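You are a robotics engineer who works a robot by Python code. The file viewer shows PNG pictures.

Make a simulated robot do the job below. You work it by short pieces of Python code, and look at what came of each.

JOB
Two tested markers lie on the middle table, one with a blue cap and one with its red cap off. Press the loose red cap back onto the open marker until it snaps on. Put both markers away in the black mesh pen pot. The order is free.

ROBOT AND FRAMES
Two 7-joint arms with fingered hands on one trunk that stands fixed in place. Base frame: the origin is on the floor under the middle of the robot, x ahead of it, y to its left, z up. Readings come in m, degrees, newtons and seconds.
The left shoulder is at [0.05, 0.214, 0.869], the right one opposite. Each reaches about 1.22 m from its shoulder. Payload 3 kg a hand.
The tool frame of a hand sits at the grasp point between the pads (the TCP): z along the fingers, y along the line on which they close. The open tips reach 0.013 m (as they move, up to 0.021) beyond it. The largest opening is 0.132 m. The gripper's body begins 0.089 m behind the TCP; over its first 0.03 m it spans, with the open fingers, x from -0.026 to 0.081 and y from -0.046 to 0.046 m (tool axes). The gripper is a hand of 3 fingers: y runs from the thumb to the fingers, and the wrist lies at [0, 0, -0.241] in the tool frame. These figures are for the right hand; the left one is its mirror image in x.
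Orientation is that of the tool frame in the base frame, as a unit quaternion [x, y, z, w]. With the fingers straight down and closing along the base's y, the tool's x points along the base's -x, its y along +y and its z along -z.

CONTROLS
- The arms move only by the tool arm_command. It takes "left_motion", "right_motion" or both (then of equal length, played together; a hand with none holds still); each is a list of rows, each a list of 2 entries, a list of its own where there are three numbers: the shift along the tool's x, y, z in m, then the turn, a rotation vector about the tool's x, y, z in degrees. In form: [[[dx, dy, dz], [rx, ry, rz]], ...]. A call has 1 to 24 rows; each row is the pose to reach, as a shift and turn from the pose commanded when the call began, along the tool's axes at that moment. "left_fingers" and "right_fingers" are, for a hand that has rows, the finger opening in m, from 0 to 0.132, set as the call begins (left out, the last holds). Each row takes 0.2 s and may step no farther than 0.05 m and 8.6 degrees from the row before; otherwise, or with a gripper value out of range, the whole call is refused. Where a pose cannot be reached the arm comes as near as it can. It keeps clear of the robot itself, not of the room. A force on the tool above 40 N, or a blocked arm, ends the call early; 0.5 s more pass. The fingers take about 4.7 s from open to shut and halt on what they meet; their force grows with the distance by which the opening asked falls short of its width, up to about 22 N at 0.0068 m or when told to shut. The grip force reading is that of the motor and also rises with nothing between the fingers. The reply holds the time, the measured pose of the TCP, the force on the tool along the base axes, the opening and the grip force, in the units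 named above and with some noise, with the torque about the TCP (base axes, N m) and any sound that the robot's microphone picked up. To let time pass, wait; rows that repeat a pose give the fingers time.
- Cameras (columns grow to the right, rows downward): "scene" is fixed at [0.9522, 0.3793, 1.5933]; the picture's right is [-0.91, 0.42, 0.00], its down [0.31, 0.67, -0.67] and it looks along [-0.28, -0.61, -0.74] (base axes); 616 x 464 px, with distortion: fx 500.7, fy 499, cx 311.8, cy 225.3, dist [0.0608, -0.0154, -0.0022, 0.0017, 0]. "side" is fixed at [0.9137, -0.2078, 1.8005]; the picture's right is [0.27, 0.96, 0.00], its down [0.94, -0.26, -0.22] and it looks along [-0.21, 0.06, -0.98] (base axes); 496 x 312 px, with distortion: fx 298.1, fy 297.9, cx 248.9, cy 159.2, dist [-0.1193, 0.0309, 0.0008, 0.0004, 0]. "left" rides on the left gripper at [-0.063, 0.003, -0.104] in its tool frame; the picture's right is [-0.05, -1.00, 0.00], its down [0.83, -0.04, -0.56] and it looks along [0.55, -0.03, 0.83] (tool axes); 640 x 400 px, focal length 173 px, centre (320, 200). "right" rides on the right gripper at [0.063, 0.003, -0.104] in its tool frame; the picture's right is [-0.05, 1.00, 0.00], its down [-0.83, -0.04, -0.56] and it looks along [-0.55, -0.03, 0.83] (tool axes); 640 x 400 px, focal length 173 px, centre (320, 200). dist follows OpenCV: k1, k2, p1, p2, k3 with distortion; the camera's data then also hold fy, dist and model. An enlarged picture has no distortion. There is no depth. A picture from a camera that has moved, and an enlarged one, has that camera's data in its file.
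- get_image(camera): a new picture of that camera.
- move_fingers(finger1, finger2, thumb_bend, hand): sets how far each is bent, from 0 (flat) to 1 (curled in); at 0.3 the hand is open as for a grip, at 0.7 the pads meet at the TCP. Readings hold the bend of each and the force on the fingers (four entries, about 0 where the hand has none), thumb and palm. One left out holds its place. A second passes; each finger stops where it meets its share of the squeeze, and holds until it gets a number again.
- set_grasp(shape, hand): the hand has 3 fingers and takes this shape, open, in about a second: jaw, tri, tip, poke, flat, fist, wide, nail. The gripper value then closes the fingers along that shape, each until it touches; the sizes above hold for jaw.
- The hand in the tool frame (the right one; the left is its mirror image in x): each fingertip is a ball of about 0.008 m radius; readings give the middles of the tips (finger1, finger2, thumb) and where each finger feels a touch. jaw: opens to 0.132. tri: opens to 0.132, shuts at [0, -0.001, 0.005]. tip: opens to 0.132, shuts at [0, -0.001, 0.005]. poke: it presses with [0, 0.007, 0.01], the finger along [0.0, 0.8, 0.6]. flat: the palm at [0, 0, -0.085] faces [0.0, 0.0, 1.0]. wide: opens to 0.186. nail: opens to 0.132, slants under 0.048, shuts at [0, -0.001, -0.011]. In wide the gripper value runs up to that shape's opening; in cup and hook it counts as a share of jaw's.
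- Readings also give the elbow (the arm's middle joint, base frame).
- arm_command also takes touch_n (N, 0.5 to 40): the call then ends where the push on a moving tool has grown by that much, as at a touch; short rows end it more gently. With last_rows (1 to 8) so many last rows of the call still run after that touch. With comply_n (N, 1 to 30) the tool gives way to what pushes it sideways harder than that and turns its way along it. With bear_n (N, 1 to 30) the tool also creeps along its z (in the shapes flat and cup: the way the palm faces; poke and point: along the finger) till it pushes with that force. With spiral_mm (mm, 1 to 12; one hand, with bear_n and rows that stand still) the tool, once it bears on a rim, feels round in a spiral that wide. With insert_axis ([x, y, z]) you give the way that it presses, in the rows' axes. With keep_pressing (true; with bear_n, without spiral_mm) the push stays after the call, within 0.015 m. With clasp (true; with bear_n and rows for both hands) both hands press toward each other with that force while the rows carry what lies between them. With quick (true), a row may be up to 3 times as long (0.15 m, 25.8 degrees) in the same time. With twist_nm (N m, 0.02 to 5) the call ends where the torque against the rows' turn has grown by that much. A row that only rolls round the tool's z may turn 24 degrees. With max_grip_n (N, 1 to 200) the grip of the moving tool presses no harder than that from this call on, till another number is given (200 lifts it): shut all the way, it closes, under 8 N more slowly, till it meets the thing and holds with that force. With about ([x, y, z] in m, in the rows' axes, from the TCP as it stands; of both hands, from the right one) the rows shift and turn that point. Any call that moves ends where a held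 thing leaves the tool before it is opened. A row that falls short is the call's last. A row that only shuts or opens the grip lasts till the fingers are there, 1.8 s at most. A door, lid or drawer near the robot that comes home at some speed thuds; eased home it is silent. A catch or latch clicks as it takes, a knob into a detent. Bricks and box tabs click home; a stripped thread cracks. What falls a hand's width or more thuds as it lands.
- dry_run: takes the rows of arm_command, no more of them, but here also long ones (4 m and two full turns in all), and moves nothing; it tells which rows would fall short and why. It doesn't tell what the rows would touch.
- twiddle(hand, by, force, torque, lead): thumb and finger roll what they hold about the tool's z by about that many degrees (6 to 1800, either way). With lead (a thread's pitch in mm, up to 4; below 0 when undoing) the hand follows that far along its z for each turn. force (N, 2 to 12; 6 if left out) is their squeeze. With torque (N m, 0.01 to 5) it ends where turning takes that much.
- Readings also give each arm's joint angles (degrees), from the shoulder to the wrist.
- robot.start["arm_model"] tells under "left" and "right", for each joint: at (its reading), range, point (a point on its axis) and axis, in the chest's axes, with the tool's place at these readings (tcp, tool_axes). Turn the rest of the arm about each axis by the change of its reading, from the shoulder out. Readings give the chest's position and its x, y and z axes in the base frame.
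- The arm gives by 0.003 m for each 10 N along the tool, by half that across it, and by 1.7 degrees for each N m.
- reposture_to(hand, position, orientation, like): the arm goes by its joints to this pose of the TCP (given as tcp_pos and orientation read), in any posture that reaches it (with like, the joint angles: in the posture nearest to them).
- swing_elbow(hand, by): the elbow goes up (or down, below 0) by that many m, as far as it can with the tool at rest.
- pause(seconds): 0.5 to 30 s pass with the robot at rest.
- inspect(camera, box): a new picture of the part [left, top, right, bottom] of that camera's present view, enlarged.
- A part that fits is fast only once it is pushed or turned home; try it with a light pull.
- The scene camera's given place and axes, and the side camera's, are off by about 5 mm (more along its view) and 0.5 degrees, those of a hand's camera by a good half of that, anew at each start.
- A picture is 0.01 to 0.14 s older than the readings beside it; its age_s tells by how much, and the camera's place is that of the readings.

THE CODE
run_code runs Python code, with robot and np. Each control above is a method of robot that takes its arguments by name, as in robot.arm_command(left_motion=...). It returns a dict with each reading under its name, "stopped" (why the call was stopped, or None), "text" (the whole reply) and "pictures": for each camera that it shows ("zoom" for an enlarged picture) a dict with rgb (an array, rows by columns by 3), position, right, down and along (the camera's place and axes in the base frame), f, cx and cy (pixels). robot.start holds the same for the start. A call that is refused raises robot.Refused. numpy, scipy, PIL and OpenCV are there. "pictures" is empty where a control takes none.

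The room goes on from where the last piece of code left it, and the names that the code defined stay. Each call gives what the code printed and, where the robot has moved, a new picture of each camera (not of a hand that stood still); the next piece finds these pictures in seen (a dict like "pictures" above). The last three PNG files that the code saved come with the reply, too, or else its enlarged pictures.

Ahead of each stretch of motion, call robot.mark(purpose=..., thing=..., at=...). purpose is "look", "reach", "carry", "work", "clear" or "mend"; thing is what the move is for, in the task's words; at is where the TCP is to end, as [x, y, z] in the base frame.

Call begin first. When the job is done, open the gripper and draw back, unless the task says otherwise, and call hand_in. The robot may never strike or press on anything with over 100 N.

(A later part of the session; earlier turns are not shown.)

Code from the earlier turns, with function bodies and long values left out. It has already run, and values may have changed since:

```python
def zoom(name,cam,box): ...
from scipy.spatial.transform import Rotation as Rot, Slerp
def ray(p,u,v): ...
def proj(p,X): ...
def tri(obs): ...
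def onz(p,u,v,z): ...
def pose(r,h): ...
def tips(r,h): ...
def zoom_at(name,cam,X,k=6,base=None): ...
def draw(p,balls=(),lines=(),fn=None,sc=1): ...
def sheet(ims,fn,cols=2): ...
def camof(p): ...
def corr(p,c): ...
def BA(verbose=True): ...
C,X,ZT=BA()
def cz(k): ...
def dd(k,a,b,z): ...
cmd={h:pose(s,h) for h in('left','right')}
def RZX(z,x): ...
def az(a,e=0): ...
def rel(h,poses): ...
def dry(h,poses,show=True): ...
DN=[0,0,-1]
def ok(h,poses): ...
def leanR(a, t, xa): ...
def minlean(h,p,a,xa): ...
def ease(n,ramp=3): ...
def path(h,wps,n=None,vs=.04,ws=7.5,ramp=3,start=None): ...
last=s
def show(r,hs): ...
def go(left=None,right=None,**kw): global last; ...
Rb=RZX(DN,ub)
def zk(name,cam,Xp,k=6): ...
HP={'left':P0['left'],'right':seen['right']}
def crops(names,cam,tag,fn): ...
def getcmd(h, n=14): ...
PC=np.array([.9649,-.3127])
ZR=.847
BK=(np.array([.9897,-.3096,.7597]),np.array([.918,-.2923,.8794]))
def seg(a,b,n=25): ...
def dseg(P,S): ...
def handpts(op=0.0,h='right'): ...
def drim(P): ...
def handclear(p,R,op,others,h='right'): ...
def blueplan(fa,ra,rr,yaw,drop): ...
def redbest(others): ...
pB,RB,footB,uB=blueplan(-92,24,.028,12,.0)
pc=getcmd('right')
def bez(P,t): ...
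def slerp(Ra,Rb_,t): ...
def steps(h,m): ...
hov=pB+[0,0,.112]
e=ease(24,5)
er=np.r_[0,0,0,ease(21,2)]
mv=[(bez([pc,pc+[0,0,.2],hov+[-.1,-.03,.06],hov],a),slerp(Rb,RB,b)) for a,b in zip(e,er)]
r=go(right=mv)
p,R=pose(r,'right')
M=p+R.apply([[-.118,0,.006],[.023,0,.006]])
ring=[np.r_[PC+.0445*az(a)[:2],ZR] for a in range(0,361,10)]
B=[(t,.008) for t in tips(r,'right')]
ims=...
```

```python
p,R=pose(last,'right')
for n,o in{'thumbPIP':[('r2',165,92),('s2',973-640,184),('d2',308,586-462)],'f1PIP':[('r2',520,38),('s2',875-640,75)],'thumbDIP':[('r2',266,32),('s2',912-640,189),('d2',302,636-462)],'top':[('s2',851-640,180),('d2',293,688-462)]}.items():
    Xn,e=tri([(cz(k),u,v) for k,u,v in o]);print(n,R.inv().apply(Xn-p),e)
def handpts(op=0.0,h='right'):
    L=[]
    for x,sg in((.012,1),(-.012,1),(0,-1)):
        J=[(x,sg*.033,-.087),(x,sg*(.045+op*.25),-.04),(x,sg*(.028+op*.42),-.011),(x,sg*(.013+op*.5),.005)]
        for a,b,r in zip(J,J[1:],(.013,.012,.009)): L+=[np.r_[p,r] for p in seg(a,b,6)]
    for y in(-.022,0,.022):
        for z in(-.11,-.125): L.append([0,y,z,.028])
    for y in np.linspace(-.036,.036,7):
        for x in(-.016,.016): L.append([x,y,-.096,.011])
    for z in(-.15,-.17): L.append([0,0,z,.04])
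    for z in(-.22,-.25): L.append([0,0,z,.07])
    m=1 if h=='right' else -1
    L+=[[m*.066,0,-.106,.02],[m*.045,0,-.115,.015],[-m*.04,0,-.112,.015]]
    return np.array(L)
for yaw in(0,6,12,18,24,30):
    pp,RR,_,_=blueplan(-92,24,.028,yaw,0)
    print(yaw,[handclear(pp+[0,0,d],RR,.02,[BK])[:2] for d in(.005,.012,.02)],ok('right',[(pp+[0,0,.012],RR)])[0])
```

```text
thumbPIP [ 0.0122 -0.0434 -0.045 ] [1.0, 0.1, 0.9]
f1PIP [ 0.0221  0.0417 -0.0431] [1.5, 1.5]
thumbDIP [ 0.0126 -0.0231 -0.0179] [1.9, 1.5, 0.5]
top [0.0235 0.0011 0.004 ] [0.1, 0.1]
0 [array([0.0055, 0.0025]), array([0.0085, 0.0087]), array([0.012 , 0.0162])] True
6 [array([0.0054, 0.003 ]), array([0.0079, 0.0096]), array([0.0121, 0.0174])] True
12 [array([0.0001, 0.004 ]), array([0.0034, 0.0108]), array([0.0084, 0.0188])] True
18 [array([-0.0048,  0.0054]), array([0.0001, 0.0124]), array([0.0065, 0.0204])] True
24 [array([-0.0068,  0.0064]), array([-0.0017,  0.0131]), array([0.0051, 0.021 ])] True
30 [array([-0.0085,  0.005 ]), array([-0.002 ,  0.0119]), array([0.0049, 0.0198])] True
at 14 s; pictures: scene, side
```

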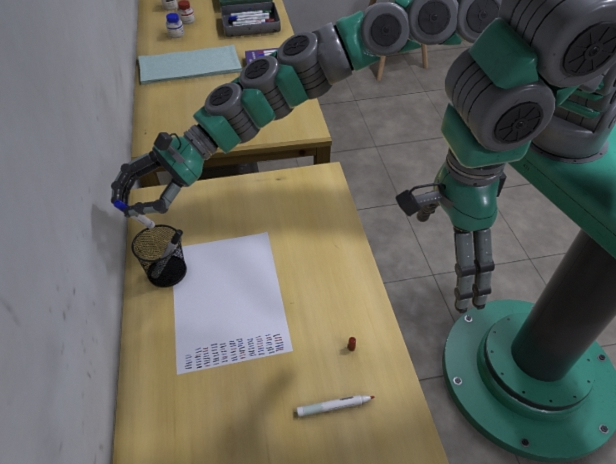

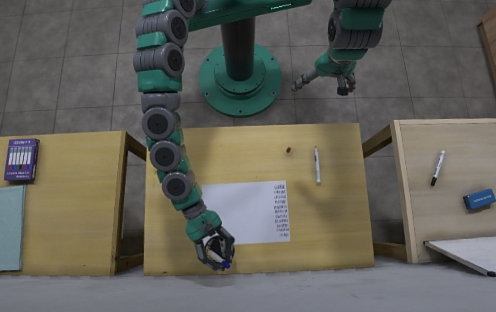

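```python
pB2,RB2,_,_=blueplan(-92,24,.028,3,0)
tgt=pB2+[0.0005,-0.001,.011]
robot.mark(purpose='carry',thing='marker with the blue cap',at=tgt.tolist())
mv=path('right',[(tgt,RB2)],n=10,ramp=4)
r=go(right=mv)
def look_pot(r,M=None,h='right'):
    HP[h]=robot.get_image(camera=h)['pictures'][h]
    B=[(t,.008) for t in tips(r,h)]
    L=[] if M is None else [M]
    ims=[draw(zk('r2',h,[.96,-.315,.85],2)),draw(zk('s2','scene',[.96,-.315,.84],4),[],L),draw(zk('d2','side',[.96,-.315,.85],6),[],L)]
    sheet(ims,'a.png')
p,R=pose(r,'right');M=p+R.apply([[-.118,0,.006],[.023,0,.006]]);print(M)
look_pot(r,M)
```

```text
t 16.8 stopped: None
  right_tcp_pos: [0.989, -0.2938, 0.8786]
  right_orientation: [0.792, 0.166, 0.58, 0.09]
  right_contact_force: [0.0, 0.0, -0.3]
  right_wrist_torque: [0.0, -0.01, 0.04]
  right_opening: 0.0098
  right_gripper_force: 9.7
  right_shape: jaw
  right_bend: [0.68, 0.67, 0.67]
  right_finger forces: [4.4, 5.1, 0.1, 0.0, 9.5, 0.1]
  right_fingertips: [[0.0121, 0.0126, 0.0047], [-0.0121, 0.0127, 0.0048], [0.0004, -0.0133, 0.0038]]
  right_touch: [[0.0118, 0.0058, 0.005], [-0.0106, 0.0072, 0.0052], [0.0007, -0.0063, 0.0051]]
  right_joint angles: [-39.2, 23.6, 35.0, 9.4, 93.0, 7.7, -53.6]
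  right_elbow: [0.5065, -0.2452, 1.0849]
  right joints allow a turn about the tool's z of: [270.0, -120.0]
[[ 0.9626 -0.3369  0.7718]
 [ 1.0009 -0.285   0.8972]]
at 17 s; pictures: scene, right, side, a.png
```

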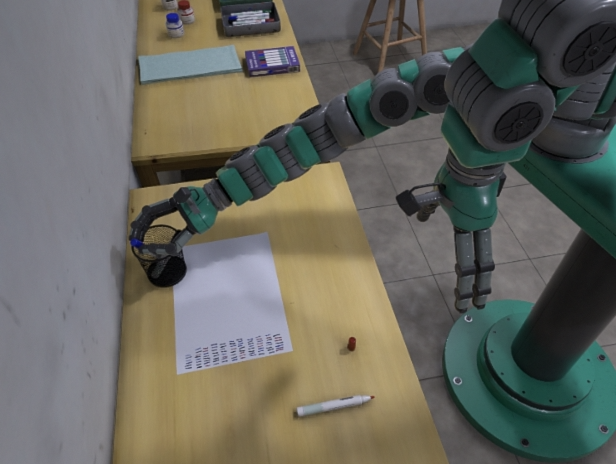

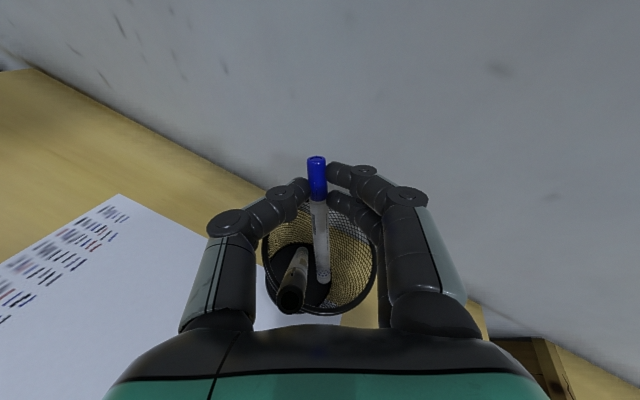

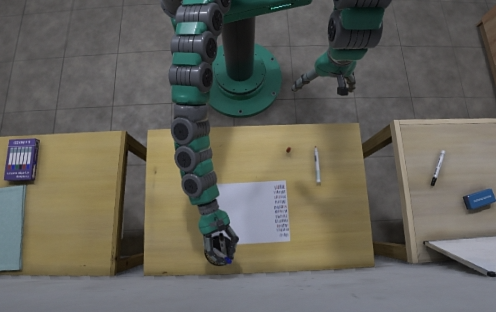

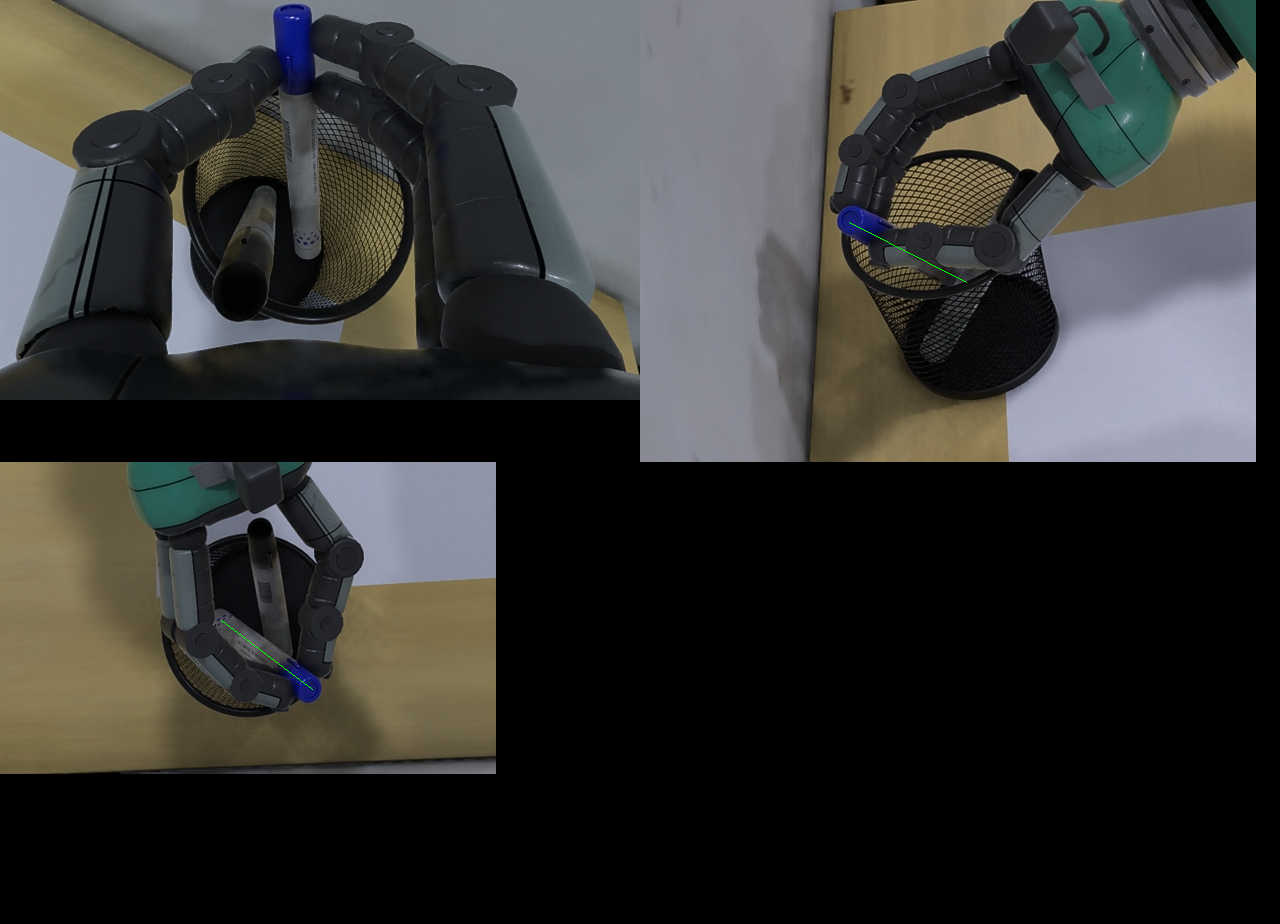

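```python
robot.mark(purpose='clear',thing='marker with the blue cap',at=cmd['right'][0].tolist())
r=go(right=[cmd['right']],right_fingers=0.036)
look_pot(r)
```

```text
t 18.1 stopped: None
  right_tcp_pos: [0.9887, -0.2939, 0.8781]
  right_orientation: [0.792, 0.166, 0.58, 0.09]
  right_contact_force: [0.6, -0.7, 0.5]
  right_mean force: [0.16, 0.04, -0.31]
  right_wrist_torque: [0.02, 0.01, -0.02]
  right_opening: 0.0345
  right_gripper_force: 0.1
  right_shape: jaw
  right_bend: [0.59, 0.59, 0.59]
  right_finger forces: [0.1, 0.0, 0.0, 0.0, 0.1, 0.0]
  right_fingertips: [[0.0127, 0.0255, 0.0049], [-0.0117, 0.0256, 0.005], [0.0005, -0.0271, 0.0041]]
  right_joint angles: [-39.3, 23.6, 35.0, 9.4, 93.0, 7.7, -53.6]
  right_elbow: [0.5065, -0.2452, 1.0849]
  right joints allow a turn about the tool's z of: [270.0, -120.0]
at 18 s; pictures: scene, right, side, a.png
```

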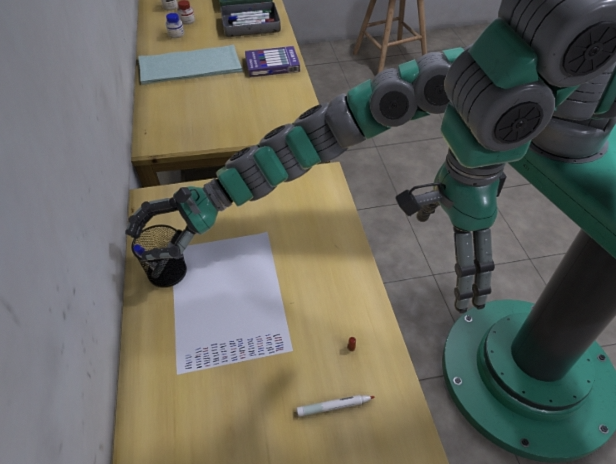

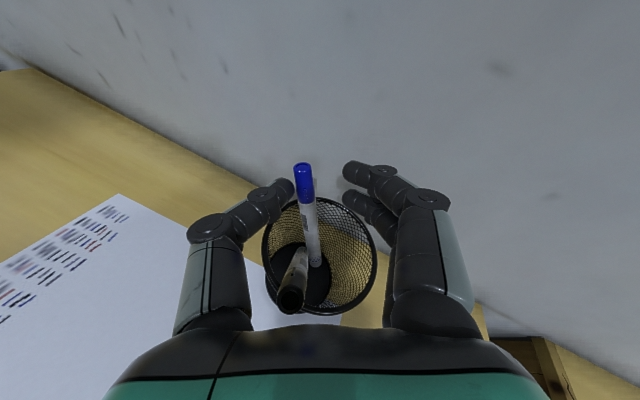

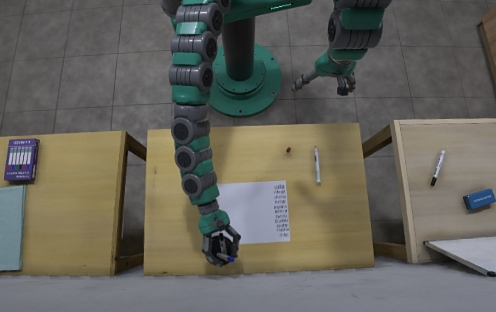

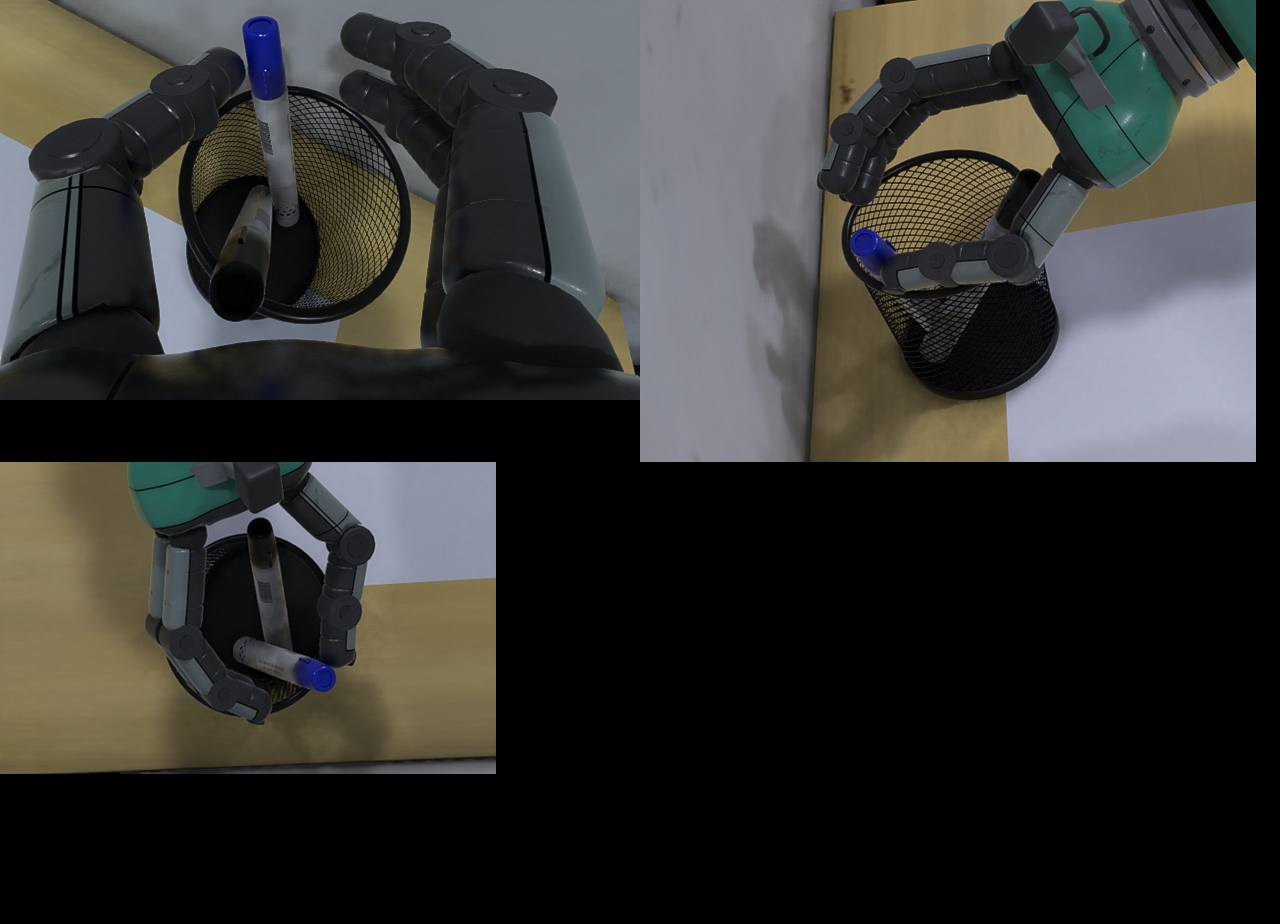

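```python
ur=az(166.2)
gr=X['redshoulder']-0.035*ur
Rr=RZX(DN,ur)
print(gr,getcmd('left'),cmd['left'][0])
def dry2(L,Rm):
    t=robot.dry_run(left_motion=rel('left',L),right_motion=rel('right',Rm))['text']
    return ' | '.join(l for l in t.split('\n') if 'fingertips' not in l)
capxy=np.array([.6999,.0037])
for a in(225,240,255,270):
  for roll in(0,-20,20):
    u=az(a,45);RL=Rot.from_rotvec(np.radians(roll)*u)*RZX(az(a,-45),u)
    pL=np.array([.72,.16,.87])
    L=[(np.r_[gr[:2],.765],Rr),(np.r_[gr[:2],.83],Rr),(pL,RL)]
    print(a,roll,RL.apply([0,0,1]),'%.0f'%np.degrees((Rr.inv()*RL).magnitude()),ok('left',L))
```

```text
[0.7671 0.0903 0.7606] [0.6247 0.0832 1.0769] [0.6249 0.0822 1.0777]
225 0 [-0.5    -0.5    -0.7071] 73 (False, 'left hand would fall short: row 3 (row 3: joint 6 at its end (1 is at the shoulder); short by 0.051 m and 39.0 degrees; no clear posture reaches the last pose from here; it does with the tool turned by [-8.0, -7.0, 11.0] degrees about the base axes)')
225 -20 [-0.7117 -0.228  -0.6645] 69 (False, 'left hand would fall short: row 3 (row 3: joint 6 at its end (1 is at the shoulder); short by 0.062 m and 46.0 degrees; no clear posture reaches the last pose from here; it does with the tool turned by [0.0, -28.0, 10.0] degrees about the base axes)')
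225 20 [-0.228  -0.7117 -0.6645] 81 (True, 'every row is in reach')
240 0 [-0.3536 -0.6124 -0.7071] 85 (False, 'left hand would fall short: row 3 (row 3: joint 6 at its end (1 is at the shoulder); short by 0.036 m and 33.0 degrees; no clear posture reaches the last pose from here; it does with the tool turned by [-5.0, -9.0, 11.0] degrees about the base axes)')
240 -20 [-0.6284 -0.4044 -0.6645] 80 (False, 'left hand would fall short: row 3 (row 3: joint 6 at its end (1 is at the shoulder); short by 0.061 m and 52.0 degrees; no clear posture reaches the last pose from here; it does with the tool turned by [-11.0, -18.0, 21.0] degrees about the base axes)')
240 20 [-0.036  -0.7465 -0.6645] 93 (True, 'every row is in reach')
255 0 [-0.183  -0.683  -0.7071] 97 (True, 'every row is in reach')
255 -20 [-0.5023 -0.5533 -0.6645] 92 (False, 'left hand would fall short: row 3 (row 3: joint 6 at its end (1 is at the shoulder); short by 0.058 m and 58.0 degrees; no clear posture reaches the last pose from here; it does with the tool turned by [-3.0, -10.0, 11.0] degrees about the base axes)')
255 20 [ 0.1584 -0.7303 -0.6645] 106 (True, 'every row is in reach')
270 0 [-0.     -0.7071 -0.7071] 110 (True, 'every row is in reach')
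270 -20 [-0.342  -0.6645 -0.6645] 104 (False, 'left hand would fall short: row 3 (row 3: joint 6 at its end (1 is at the shoulder); short by 0.052 m and 58.0 degrees; another posture of the arm reaches the last pose)')
270 20 [ 0.342  -0.6645 -0.6645] 119 (True, 'every row is in reach')
at 18 s; pictures: scene, side
```

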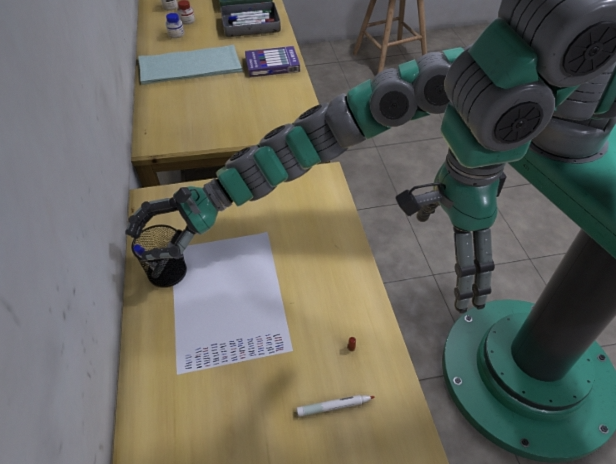

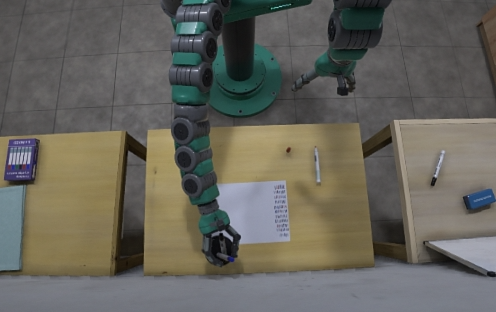

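```python
p0,R0=cmd['right']
p1=p0+R0.apply([.045,-.008,-.008]);p2=p0+np.array([-.06,.03,.095])
mv=[(bez([p0,p1,p2+[.03,0,0],p2],a),R0) for a in ease(9,3)]
BL=(tri([(cz('d2'),243,650-462),(cz('r2'),287,216)])[0],tri([(cz('d2'),322,678-462),(cz('r2'),261,27),(cz('s2'),865-640,241)])[0]);print(BL,np.linalg.norm(BL[0]-BL[1]))
cl=np.array([handclear(p,R,.026,[BK,BL]) for p,R in [cmd['right']]+mv]);print(cl)
assert cl[1:].min()>min(0,cl[0].min())-1e-4
robot.mark(purpose='clear',thing='marker with the blue cap',at=p2.tolist())
r=go(right=mv)
cmd['left']=(getcmd('left'),RZX(DN,[-0.981,0.1939,0]))
robot.mark(purpose='reach',thing='open marker',at=[gr[0],gr[1],0.764])
r=go(left=path('left',[(np.r_[gr[:2],.795],Rr)],n=19),left_fingers=0.028)
```

```text
(array([ 0.9837, -0.3288,  0.752 ]), array([ 0.9974, -0.278 ,  0.8888])) 0.14651801777965673
[[ 0.0081 -0.0016  0.0079  0.0389]
 [ 0.0101 -0.0006  0.0137  0.0394]
 [ 0.0175  0.0011  0.0253  0.0412]
 [ 0.0331  0.0096  0.0425  0.0461]
 [ 0.053   0.0295  0.0637  0.0557]
 [ 0.0686  0.0485  0.0826  0.068 ]
 [ 0.0739  0.0662  0.0974  0.0821]
 [ 0.0758  0.0774  0.1049  0.0932]
 [ 0.0758  0.0833  0.1078  0.1006]
 [ 0.0753  0.0857  0.1085  0.1043]]
t 20.4 stopped: None
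  right_tcp_pos: [0.9302, -0.2643, 0.9723]
  right_orientation: [0.792, 0.166, 0.58, 0.09]
  right_contact_force: [-0.5, -0.1, -0.3]
  right_wrist_torque: [0.02, -0.02, 0.01]
  right_opening: 0.0351
  right_gripper_force: 0.0
  right_shape: jaw
  right_bend: [0.59, 0.59, 0.59]
  right_finger forces: [0.0, 0.0, 0.1, 0.0, 0.1, 0.0]
  right_fingertips: [[0.0127, 0.0255, 0.0049], [-0.0117, 0.0256, 0.005], [0.0005, -0.0271, 0.0041]]
  right_joint angles: [-31.2, 13.2, 35.7, 17.6, 146.7, 4.7, -133.4]
  right_elbow: [0.4441, -0.3102, 1.1807]
  right joints allow a turn about the tool's z of: [300.0, -40.0]
t 24.6 stopped: None
  left_tcp_pos: [0.7678, 0.0904, 0.7945]
  left_orientation: [0.12, 0.993, 0.0, -0.001]
  left_contact_force: [-0.3, 0.5, -0.5]
  left_wrist_torque: [0.0, 0.01, 0.01]
  left_opening: 0.0289
  left_gripper_force: 0.0
  left_shape: jaw
  left_bend: [0.62, 0.62, 0.61]
  left_finger forces: [0.1, 0.1, 0.1, 0.0, 0.0, 0.0]
  left_fingertips: [[-0.0117, 0.0218, 0.0048], [0.0119, 0.022, 0.005], [-0.0004, -0.0226, 0.0039]]
  left_joint angles: [-9.2, 21.2, -0.4, 11.0, 0.4, 24.1, 86.2]
  left_elbow: [0.5483, 0.1286, 1.1999]
  left joints allow a turn about the tool's z of: [270.0, -100.0]
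at 25 s; pictures: scene, right, left, side
```

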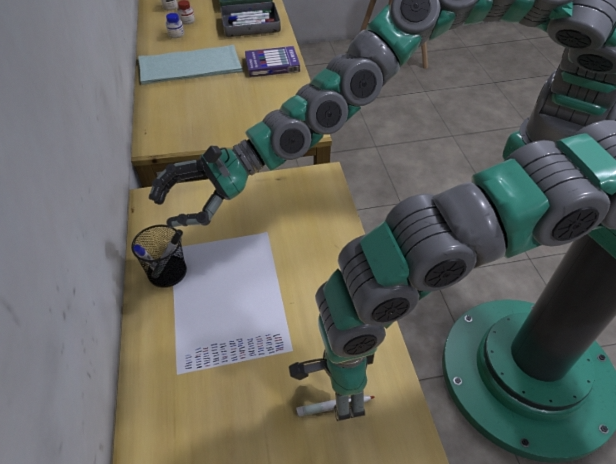

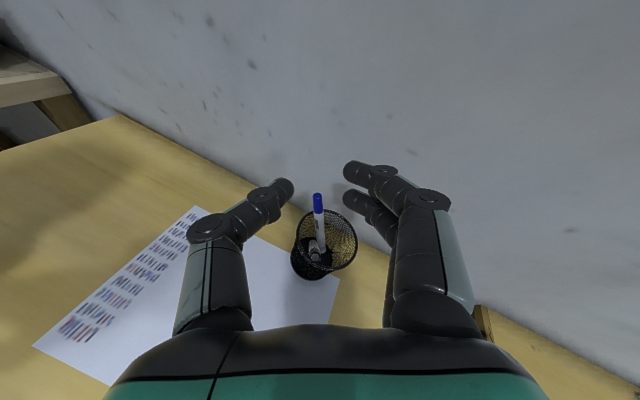

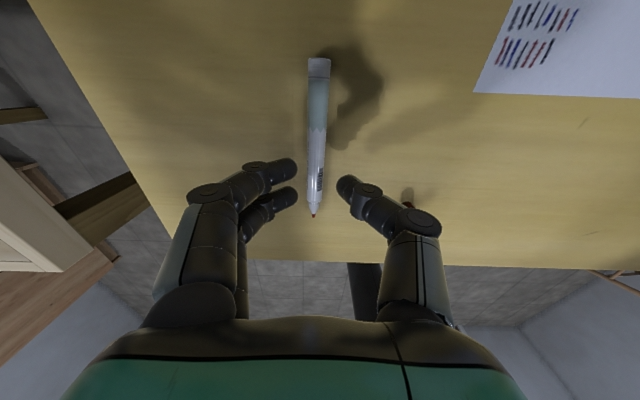

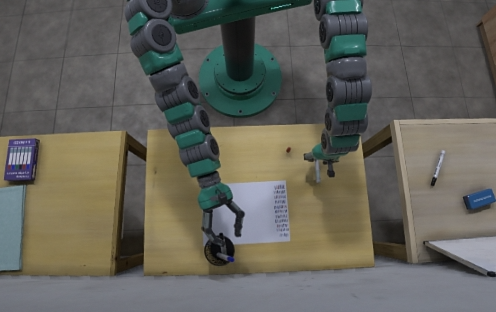

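```python
HP['left']=seen['left'];HP['right']=seen['right']
T=tips(last,'left');B=[(t,.008) for t in T];L=[(X['redtip'],X['redend'])]
ims=[draw(zk('l1','left',np.r_[gr[:2],.76]+[.01,0,0],2),B,L),draw(zk('s1','scene',T.mean(0),6),B,L),draw(zk('d1','side',T.mean(0),6),B,L),draw(zk('d2','side',[.96,-.315,.85],6),[],[BK,BL])]
sheet(ims,'a.png')
```

```text
at 25 s; pictures: a.png
```

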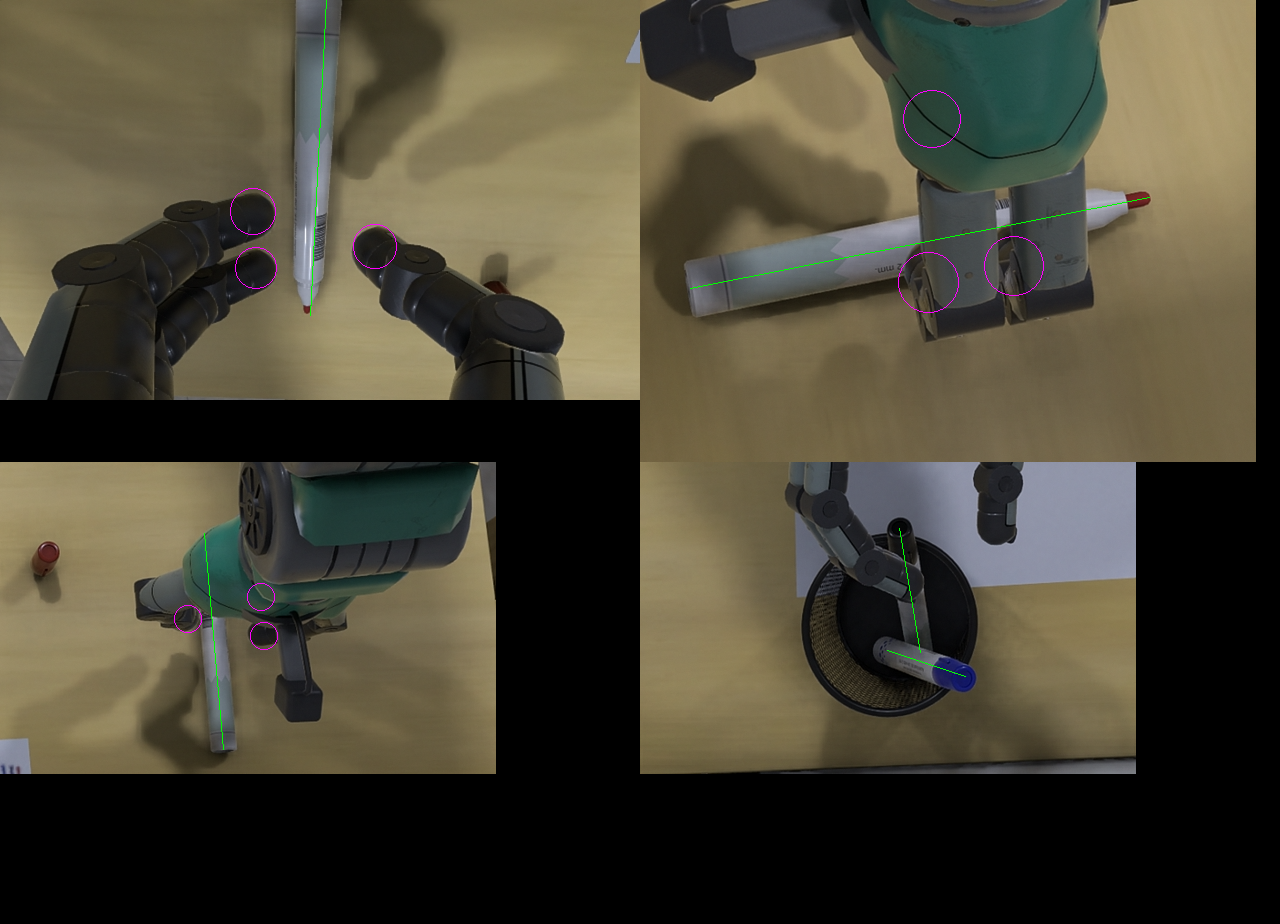

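```python
p0,R0=cmd['left']
xy=p0[:2]+0.0015*az(76)[:2]
zs=[.791,.786,.781,.776,.772,.769,.767,.7655,.7645,.7635,.7625,.7615,.7605]
r=go(left=[(np.r_[p0[:2]+(xy-p0[:2])*min(1,(i+1)/4),z],R0) for i,z in enumerate(zs)],touch_n=2.5)
cmd['left']=(getcmd('left'),Rr);print(cmd['left'][0])
```

```text
t 27.6 stopped: stopped in row 12 (left hand): the force on the tool changed by as much as was asked; the commanded pose now lies on the row's line, as far along as the tool got
  left_tcp_pos: [0.767, 0.0908, 0.7646]
  left_orientation: [0.12, 0.993, 0.001, -0.001]
  left_contact_force: [-0.4, -0.4, -0.5]
  left_wrist_torque: [-0.01, 0.01, 0.0]
  left_opening: 0.0296
  left_gripper_force: 0.0
  left_shape: jaw
  left_bend: [0.62, 0.62, 0.61]
  left_finger forces: [0.2, 0.2, 0.0, 0.1, 0.0, 0.0]
  left_fingertips: [[-0.0117, 0.0218, 0.0048], [0.0119, 0.022, 0.005], [-0.0004, -0.0226, 0.0039]]
  left_joint angles: [-9.2, 21.9, -0.4, 11.3, 0.3, 23.0, 86.1]
  left_elbow: [0.5556, 0.1287, 1.1781]
  left joints allow a turn about the tool's z of: [270.0, -100.0]
  stopped in row 12 (left hand): the force on the tool changed by as much as was asked; the commanded pose now lies on the row's line, as far along as the tool got
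[0.7674 0.0913 0.7643]
at 28 s; pictures: scene, left, side
```

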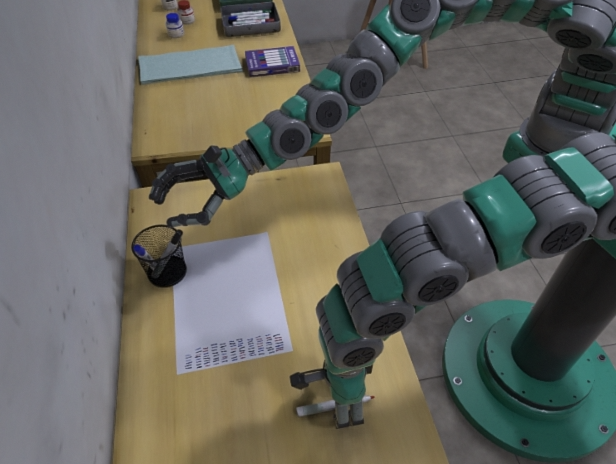

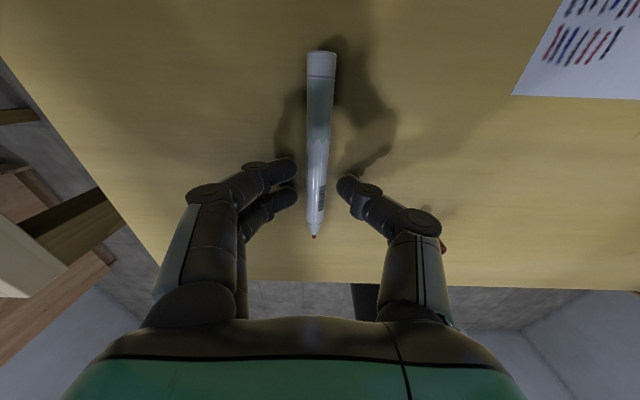

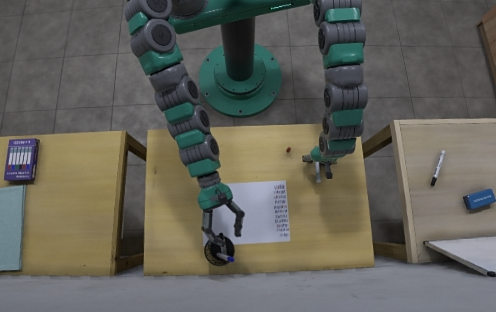

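```python
p0,R0=cmd['left']
r=go(left=[(p0+[0,0,-.0008],R0)]*2,left_fingers=0.0)
```

```text
t 29.3 stopped: None
  left_tcp_pos: [0.767, 0.0909, 0.7644]
  left_orientation: [0.12, 0.993, 0.0, -0.001]
  left_contact_force: [-0.6, -0.4, 0.6]
  left_wrist_torque: [0.0, -0.05, -0.02]
  left_opening: 0.0137
  left_gripper_force: 22.2
  left_shape: jaw
  left_bend: [0.68, 0.68, 0.66]
  left_finger forces: [9.0, 9.0, 0.1, 0.0, 17.8, 0.0]
  left_fingertips: [[-0.012, 0.0132, 0.004], [0.012, 0.0131, 0.0031], [-0.0001, -0.0126, 0.0029]]
  left_touch: [[-0.0119, 0.0069, 0.0047], [0.0121, 0.007, 0.0051], [-0.0005, -0.0072, 0.0041]]
  left_joint angles: [-9.2, 21.9, -0.4, 11.3, 0.3, 23.0, 86.1]
  left_elbow: [0.5556, 0.1287, 1.1781]
  left joints allow a turn about the tool's z of: [270.0, -100.0]
at 29 s; pictures: scene, left, side
```

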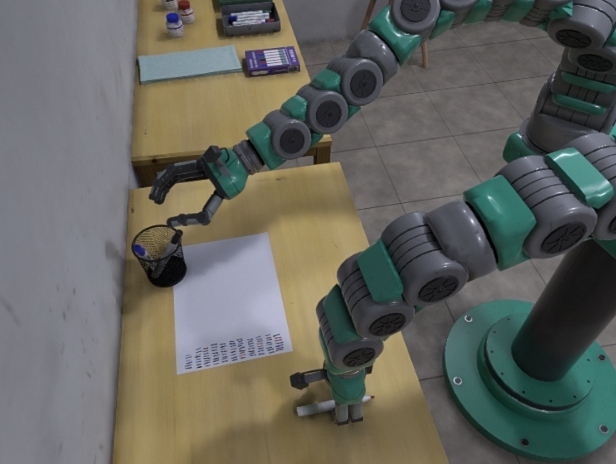

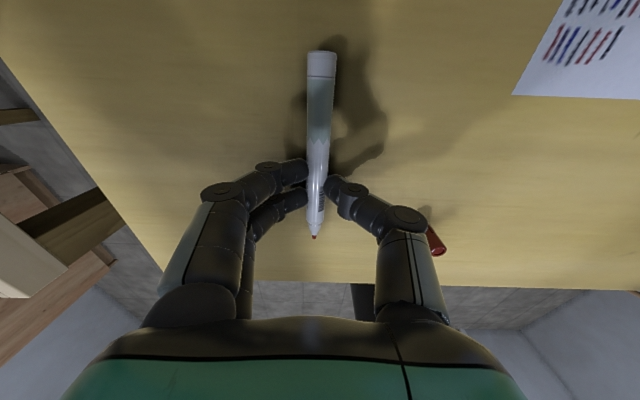

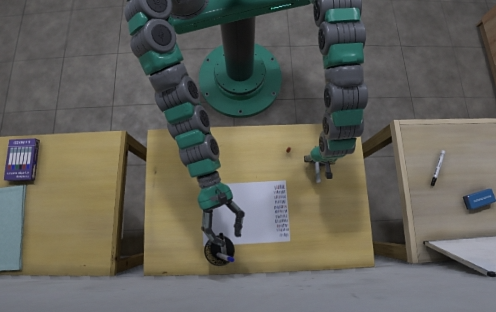

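```python
pl0=cmd['left'][0]
def mateposes(a,e,roll,pL,al):
    u=az(a,e);RL=Rot.from_rotvec(np.radians(roll)*u)*RZX(az(a,e-90),u)
    RC=RZX(DN,az(al))
    ax=np.cross(DN,-u);RM=Rot.from_rotvec(ax/np.linalg.norm(ax)*np.radians(90-e))*RC
    sh=pL+RL.apply([.035,0,.005])
    return u,RL,RC,RM,sh
for a,e,roll,pL in[(235,45,30,[.70,.15,.86]),(240,50,35,[.70,.14,.86]),(240,55,40,[.69,.14,.87])]:
  for al in(-30,-44,75):
    pL=np.array(pL);u,RL,RC,RM,sh=mateposes(a,e,roll,pL,al)
    L=[(pl0+[0,0,.04],Rr)]+[(pL,RL)]*7
    Rm=[cmd['right']]*2+[(np.r_[capxy,.83],RC),(np.r_[capxy,.773],RC),(np.r_[capxy,.83],RC),(sh+.065*u,RM),(sh+.02*u,RM),(sh+.01*u,RM)]
    print(a,e,roll,al,RL.apply([0,0,1]),sh,dry2(L,Rm))
```

```text
235 45 30 -30 [ 0.0583 -0.7884 -0.6124] [0.6861 0.1258 0.8817] right hand would fall short: row 3 (row 3: joint 5 at its end (1 is at the shoulder); short by 0.368 m and 85.0 degrees; another posture of the arm reaches the last pose)
235 45 30 -44 [ 0.0583 -0.7884 -0.6124] [0.6861 0.1258 0.8817] right hand would fall short: row 3, 4, 5, 6 (row 3: joint 3, 5 at its end (1 is at the shoulder); short by 0.37 m and 93.0 degrees; another posture of the arm reaches the last pose)
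235 45 30 75 [ 0.0583 -0.7884 -0.6124] [0.6861 0.1258 0.8817] every row is in reach
240 50 35 -30 [ 0.183  -0.8302 -0.5265] [0.6897 0.1164 0.8842] right hand would fall short: row 3 (row 3: joint 5 at its end (1 is at the shoulder); short by 0.367 m and 85.0 degrees; another posture of the arm reaches the last pose)
240 50 35 -44 [ 0.183  -0.8302 -0.5265] [0.6897 0.1164 0.8842] right hand would fall short: row 3, 4, 5, 6 (row 3: joint 3, 5 at its end (1 is at the shoulder); short by 0.369 m and 93.0 degrees; another posture of the arm reaches the last pose)
240 50 35 75 [ 0.183  -0.8302 -0.5265] [0.6897 0.1164 0.8842] every row is in reach
240 55 40 -30 [ 0.2429 -0.8648 -0.4394] [0.6812 0.1183 0.8965] right hand would fall short: row 3 (row 3: joint 5 at its end (1 is at the shoulder); short by 0.367 m and 85.0 degrees; another posture of the arm reaches the last pose)
240 55 40 -44 [ 0.2429 -0.8648 -0.4394] [0.6812 0.1183 0.8965] right hand would fall short: row 3, 4, 5, 6 (row 3: joint 3, 5 at its end (1 is at the shoulder); short by 0.369 m and 93.0 degrees; another posture of the arm reaches the last pose)
240 55 40 75 [ 0.2429 -0.8648 -0.4394] [0.6812 0.1183 0.8965] every row is in reach
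at 29 s; pictures: scene, side
```

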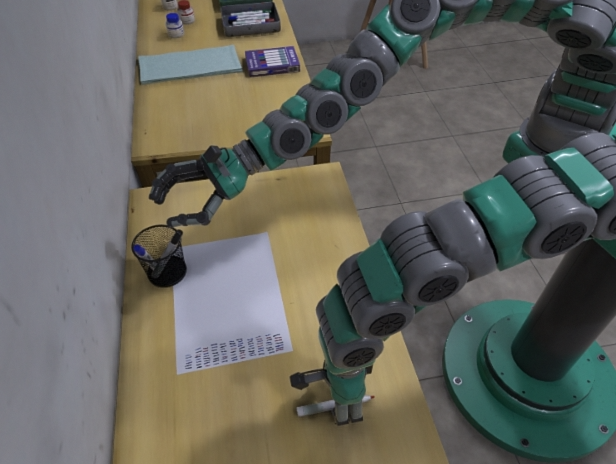

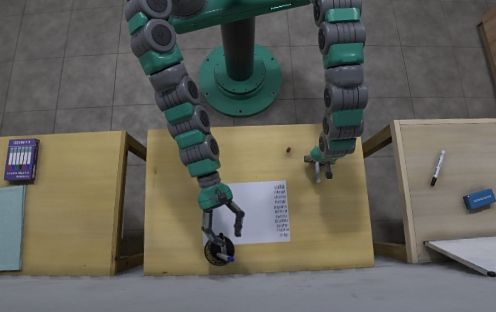

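```python
pL=np.array([.70,.14,.86])
u,RL,RC,RM,sh=mateposes(240,50,35,pL,-30)
e=ease(17,3);er=np.r_[0,0,ease(15,2)]
mv=[(bez([pl0,pl0+[0,0,.10],pL+[.02,-.015,0],pL],a),slerp(Rr,RL,b)) for a,b in zip(e,er)]
print(steps('left',mv),ok('left',mv))
H=handpts(0,'left')
print([(round((p+R.apply([-.076,0,.006]))[2]-.7585,3),round(((p+R.apply(H[:,:3]))[:,2]-H[:,3]).min()-.751,3)) for p,R in mv])
assert ok('left',mv)[0] and steps('left',mv)[1]<8.6
robot.mark(purpose='carry',thing='open marker',at=pL.tolist())
r=go(left=mv)
```

```text
(np.float64(0.015887531591128115), np.float64(8.008373308347817)) (True, 'every row is in reach')
[(np.float64(0.004), np.float64(0.004)), (np.float64(0.014), np.float64(0.014)), (np.float64(0.027), np.float64(0.027)), (np.float64(0.041), np.float64(0.041)), (np.float64(0.051), np.float64(0.053)), (np.float64(0.058), np.float64(0.062)), (np.float64(0.062), np.float64(0.069)), (np.float64(0.065), np.float64(0.075)), (np.float64(0.065), np.float64(0.079)), (np.float64(0.064), np.float64(0.081)), (np.float64(0.061), np.float64(0.083)), (np.float64(0.057), np.float64(0.083)), (np.float64(0.053), np.float64(0.084)), (np.float64(0.049), np.float64(0.084)), (np.float64(0.044), np.float64(0.083)), (np.float64(0.041), np.float64(0.083)), (np.float64(0.04), np.float64(0.083))]
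t 33.2 stopped: None
  left_tcp_pos: [0.6996, 0.14, 0.8595]
  left_orientation: [-0.543, 0.687, -0.435, -0.211]
  left_contact_force: [0.6, 0.1, -0.7]
  left_wrist_torque: [-0.02, -0.01, -0.01]
  left_opening: 0.0136
  left_gripper_force: 22.2
  left_shape: jaw
  left_bend: [0.68, 0.68, 0.66]
  left_finger forces: [8.8, 8.9, 0.1, 0.0, 17.8, 0.0]
  left_fingertips: [[-0.012, 0.0132, 0.004], [0.012, 0.0131, 0.0031], [-0.0001, -0.0126, 0.0029]]
  left_touch: [[-0.0116, 0.0069, 0.0052], [0.0121, 0.0067, 0.005], [0.0006, -0.007, 0.0044]]
  left_joint angles: [-8.9, 16.9, 26.0, 18.0, 26.1, 22.8, 121.8]
  left_elbow: [0.4615, 0.3849, 1.1765]
  left joints allow a turn about the tool's z of: [300.0, -60.0]
at 33 s; pictures: scene, left, side
```

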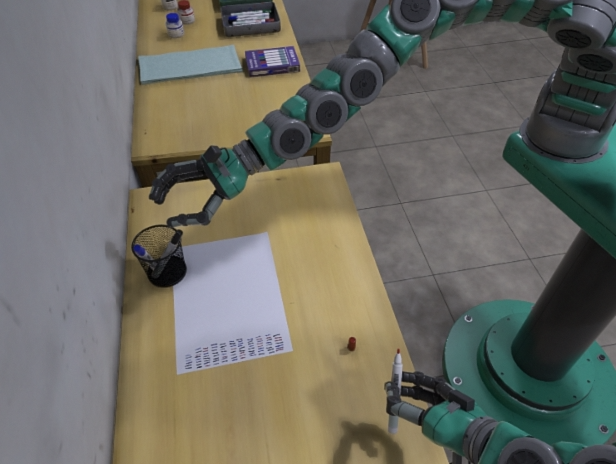

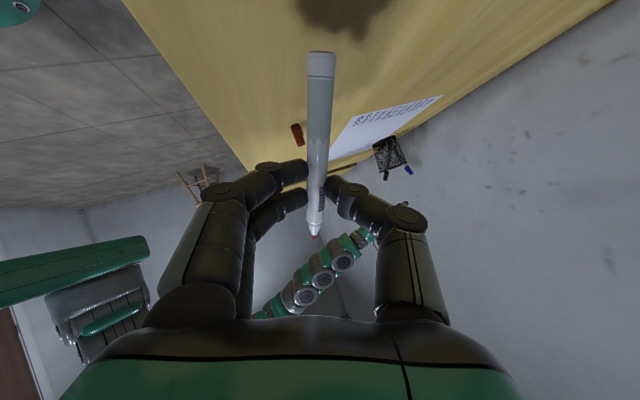

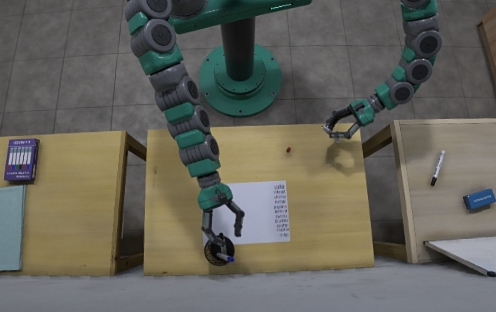

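```python
HP['left']=seen['left'];rL=last
p,R=pose(last,'left');M=p+R.apply([[-.0745,0,.0055],[.035,0,.0055],[.0587,0,.0055]])
capax=[np.r_[capxy,.751],np.r_[capxy,.783]]
ims=[draw(zk('l2','left',np.r_[capxy,.767],6),[],[capax]),draw(zk('s1','scene',p,4),[],[M]),draw(zk('d1','side',p,6),[],[M]),draw(zk('l3','left',np.r_[PC,.81],6),[],[])]
sheet(ims,'a.png')
p0,R0=cmd['right']
for al in(-30,60,75,100,166):
  RC=RZX(DN,az(al));pe=np.r_[capxy,.815]
  for nm,ctrl in(('a',[p0,p0+[-.08,.08,.0],pe+[0,-.02,.10],pe]),('b',[p0,p0+[-.15,-.02,.0],pe+[0,-.05,.10],pe])):
    for nr in(14,20):
        e=ease(20,3);er=np.r_[ease(nr,2),np.ones(20-nr)]
        mv=[(bez(ctrl,a),slerp(R0,RC,b)) for a,b in zip(e,er)]
        print(al,nm,nr,np.array(steps('right',mv)),ok('right',mv))
```

```text
-30 a 14 [0.0278 7.3064] (False, 'right hand would fall short: row 2, 3, 4, 5, 6, 7, 8, 9, 10, 11, 12, 13, 14, 15, 16, 17, 18, 19, 20 (row 2: joint 3, 5 at its end (1 is at the shoulder); short by 0.009 m and 4.0 degrees; another posture of the arm reaches the last pose)')
-30 a 20 [0.0278 4.8709] (False, 'right hand would fall short: row 2, 3, 4, 5, 6, 7, 8, 9, 10, 11, 12, 13, 14, 15, 16, 17, 18, 19, 20 (row 2: joint 3, 5 at its end (1 is at the shoulder); short by 0.007 m and 2.0 degrees; another posture of the arm reaches the last pose)')
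-30 b 14 [0.028  7.3064] (True, 'every row is in reach')
-30 b 20 [0.028  4.8709] (False, 'right hand would fall short: row 2, 3, 4, 5 (row 2: joint 5 at its end (1 is at the shoulder); short by 0.005 m and 1.0 degrees; another posture of the arm reaches the last pose)')
60 a 14 [0.0278 6.6174] (True, 'every row is in reach')
60 a 20 [0.0278 4.4116] (True, 'every row is in reach')
60 b 14 [0.028  6.6174] (True, 'every row is in reach')
60 b 20 [0.028  4.4116] (True, 'every row is in reach')
75 a 14 [0.0278 7.185 ] (True, 'every row is in reach')
75 a 20 [0.0278 4.79  ] (True, 'every row is in reach')
75 b 14 [0.028 7.185] (True, 'every row is in reach')
75 b 20 [0.028 4.79 ] (True, 'every row is in reach')
100 a 14 [0.0278 8.4027] (True, 'every row is in reach')
100 a 20 [0.0278 5.6018] (True, 'every row is in reach')
100 b 14 [0.028  8.4027] (True, 'every row is in reach')
100 b 20 [0.028  5.6018] (True, 'every row is in reach')
166 a 14 [ 0.0278 12.4608] (True, 'every row is in reach')
166 a 20 [0.0278 8.3072] (True, 'every row is in reach')
166 b 14 [ 0.028  12.4608] (True, 'every row is in reach')
166 b 20 [0.028  8.3072] (True, 'every row is in reach')
at 33 s; pictures: scene, side, a.png
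```

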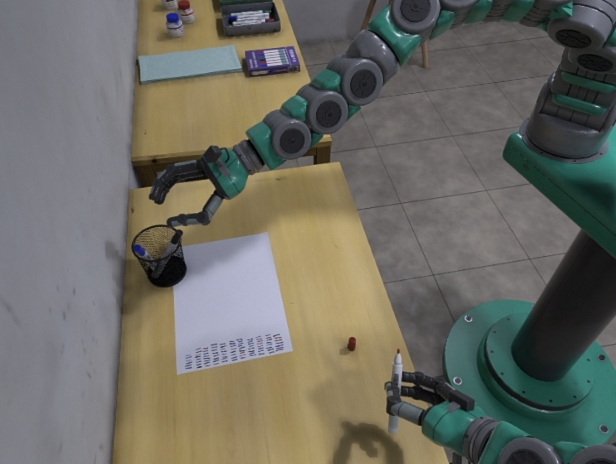

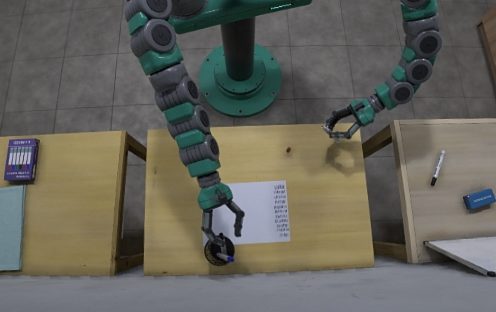

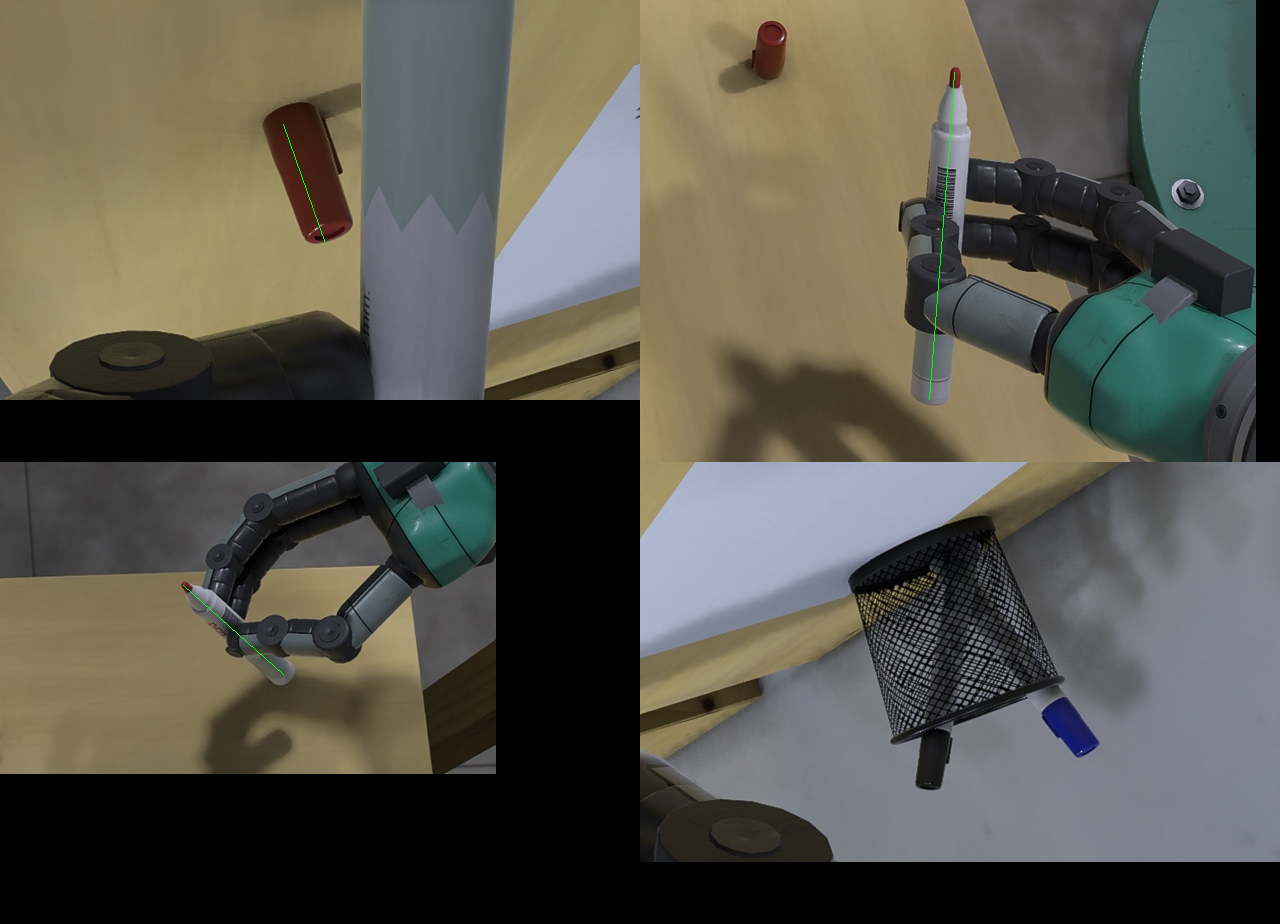

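```python
u,RL,RC,RM,sh=mateposes(240,50,35,pL,68)
gc=np.r_[capxy,.766]-RC.apply([0,.0026,0])
pe=np.r_[gc[:2],.805]
p0,R0=cmd['right']
e=ease(18,4);er=np.r_[ease(15,2),np.ones(3)]
mv=[(bez([p0,p0+[-.1,.06,.0],pe+[0.01,-.03,.10],pe],a),slerp(R0,RC,b)) for a,b in zip(e,er)]
def handhand(pr,Rr_,opr,pl,Rl_,opl):
    A=handpts(opr,'right');B=handpts(opl,'left')
    PA=pr+Rr_.apply(A[:,:3]);PB=pl+Rl_.apply(B[:,:3])
    return (np.linalg.norm(PA[:,None]-PB[None],axis=-1)-A[:,3,None]-B[None,:,3]).min()
RS=(M[0],M[2])
print(np.array([np.r_[handclear(p,R,.025,[BK,BL,RS]),handhand(p,R,.025,pL,RL,0)] for p,R in mv]).min(0))
print(steps('right',mv),ok('right',mv+[(gc,RC),(pe,RC),(sh+.045*u,RM),(sh+.013*u,RM)]))
assert ok('right',mv)[0]
robot.mark(purpose='reach',thing='loose red cap',at=gc.tolist())
r=go(right=mv,right_fingers=0.028)
HP['right']=robot.get_image(camera='right')['pictures']['right']
T=tips(last,'right');B=[(t,.008) for t in T];c=np.r_[capxy,.785]
ims=[draw(zk('r2','right',c,4),B,[capax]),draw(zk('s1','scene',c,6),B,[capax]),draw(zk('d1','side',c,6),B,[capax]),draw(zk('l3','left',c,6),B,[capax])]
sheet(ims,'a.png');print(pe)
```

```text
[0.074  0.0877 0.0279 0.1095 0.1086 0.0565]
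(np.float64(0.033436255074005876), np.float64(6.370851132122297)) (True, 'every row is in reach')
t 37.1 stopped: None
  right_tcp_pos: [0.6983, 0.0063, 0.8037]
  right_orientation: [0.829, 0.559, -0.001, -0.001]
  right_contact_force: [0.0, -0.8, 0.2]
  right_wrist_torque: [0.03, 0.0, 0.01]
  right_opening: 0.0291
  right_gripper_force: 0.1
  right_shape: jaw
  right_bend: [0.61, 0.61, 0.61]
  right_finger forces: [0.0, 0.1, 0.1, 0.0, 0.1, 0.0]
  right_fingertips: [[0.012, 0.0228, 0.0052], [-0.012, 0.0221, 0.0056], [-0.0004, -0.023, 0.0038]]
  right_joint angles: [-47.0, 18.4, 21.5, 12.0, 155.8, -23.6, -140.0]
  right_elbow: [0.4873, -0.0653, 1.2122]
  right joints allow a turn about the tool's z of: [320.0, -30.0]
[0.6975 0.0047 0.805 ]
at 37 s; pictures: scene, right, side, a.png
```

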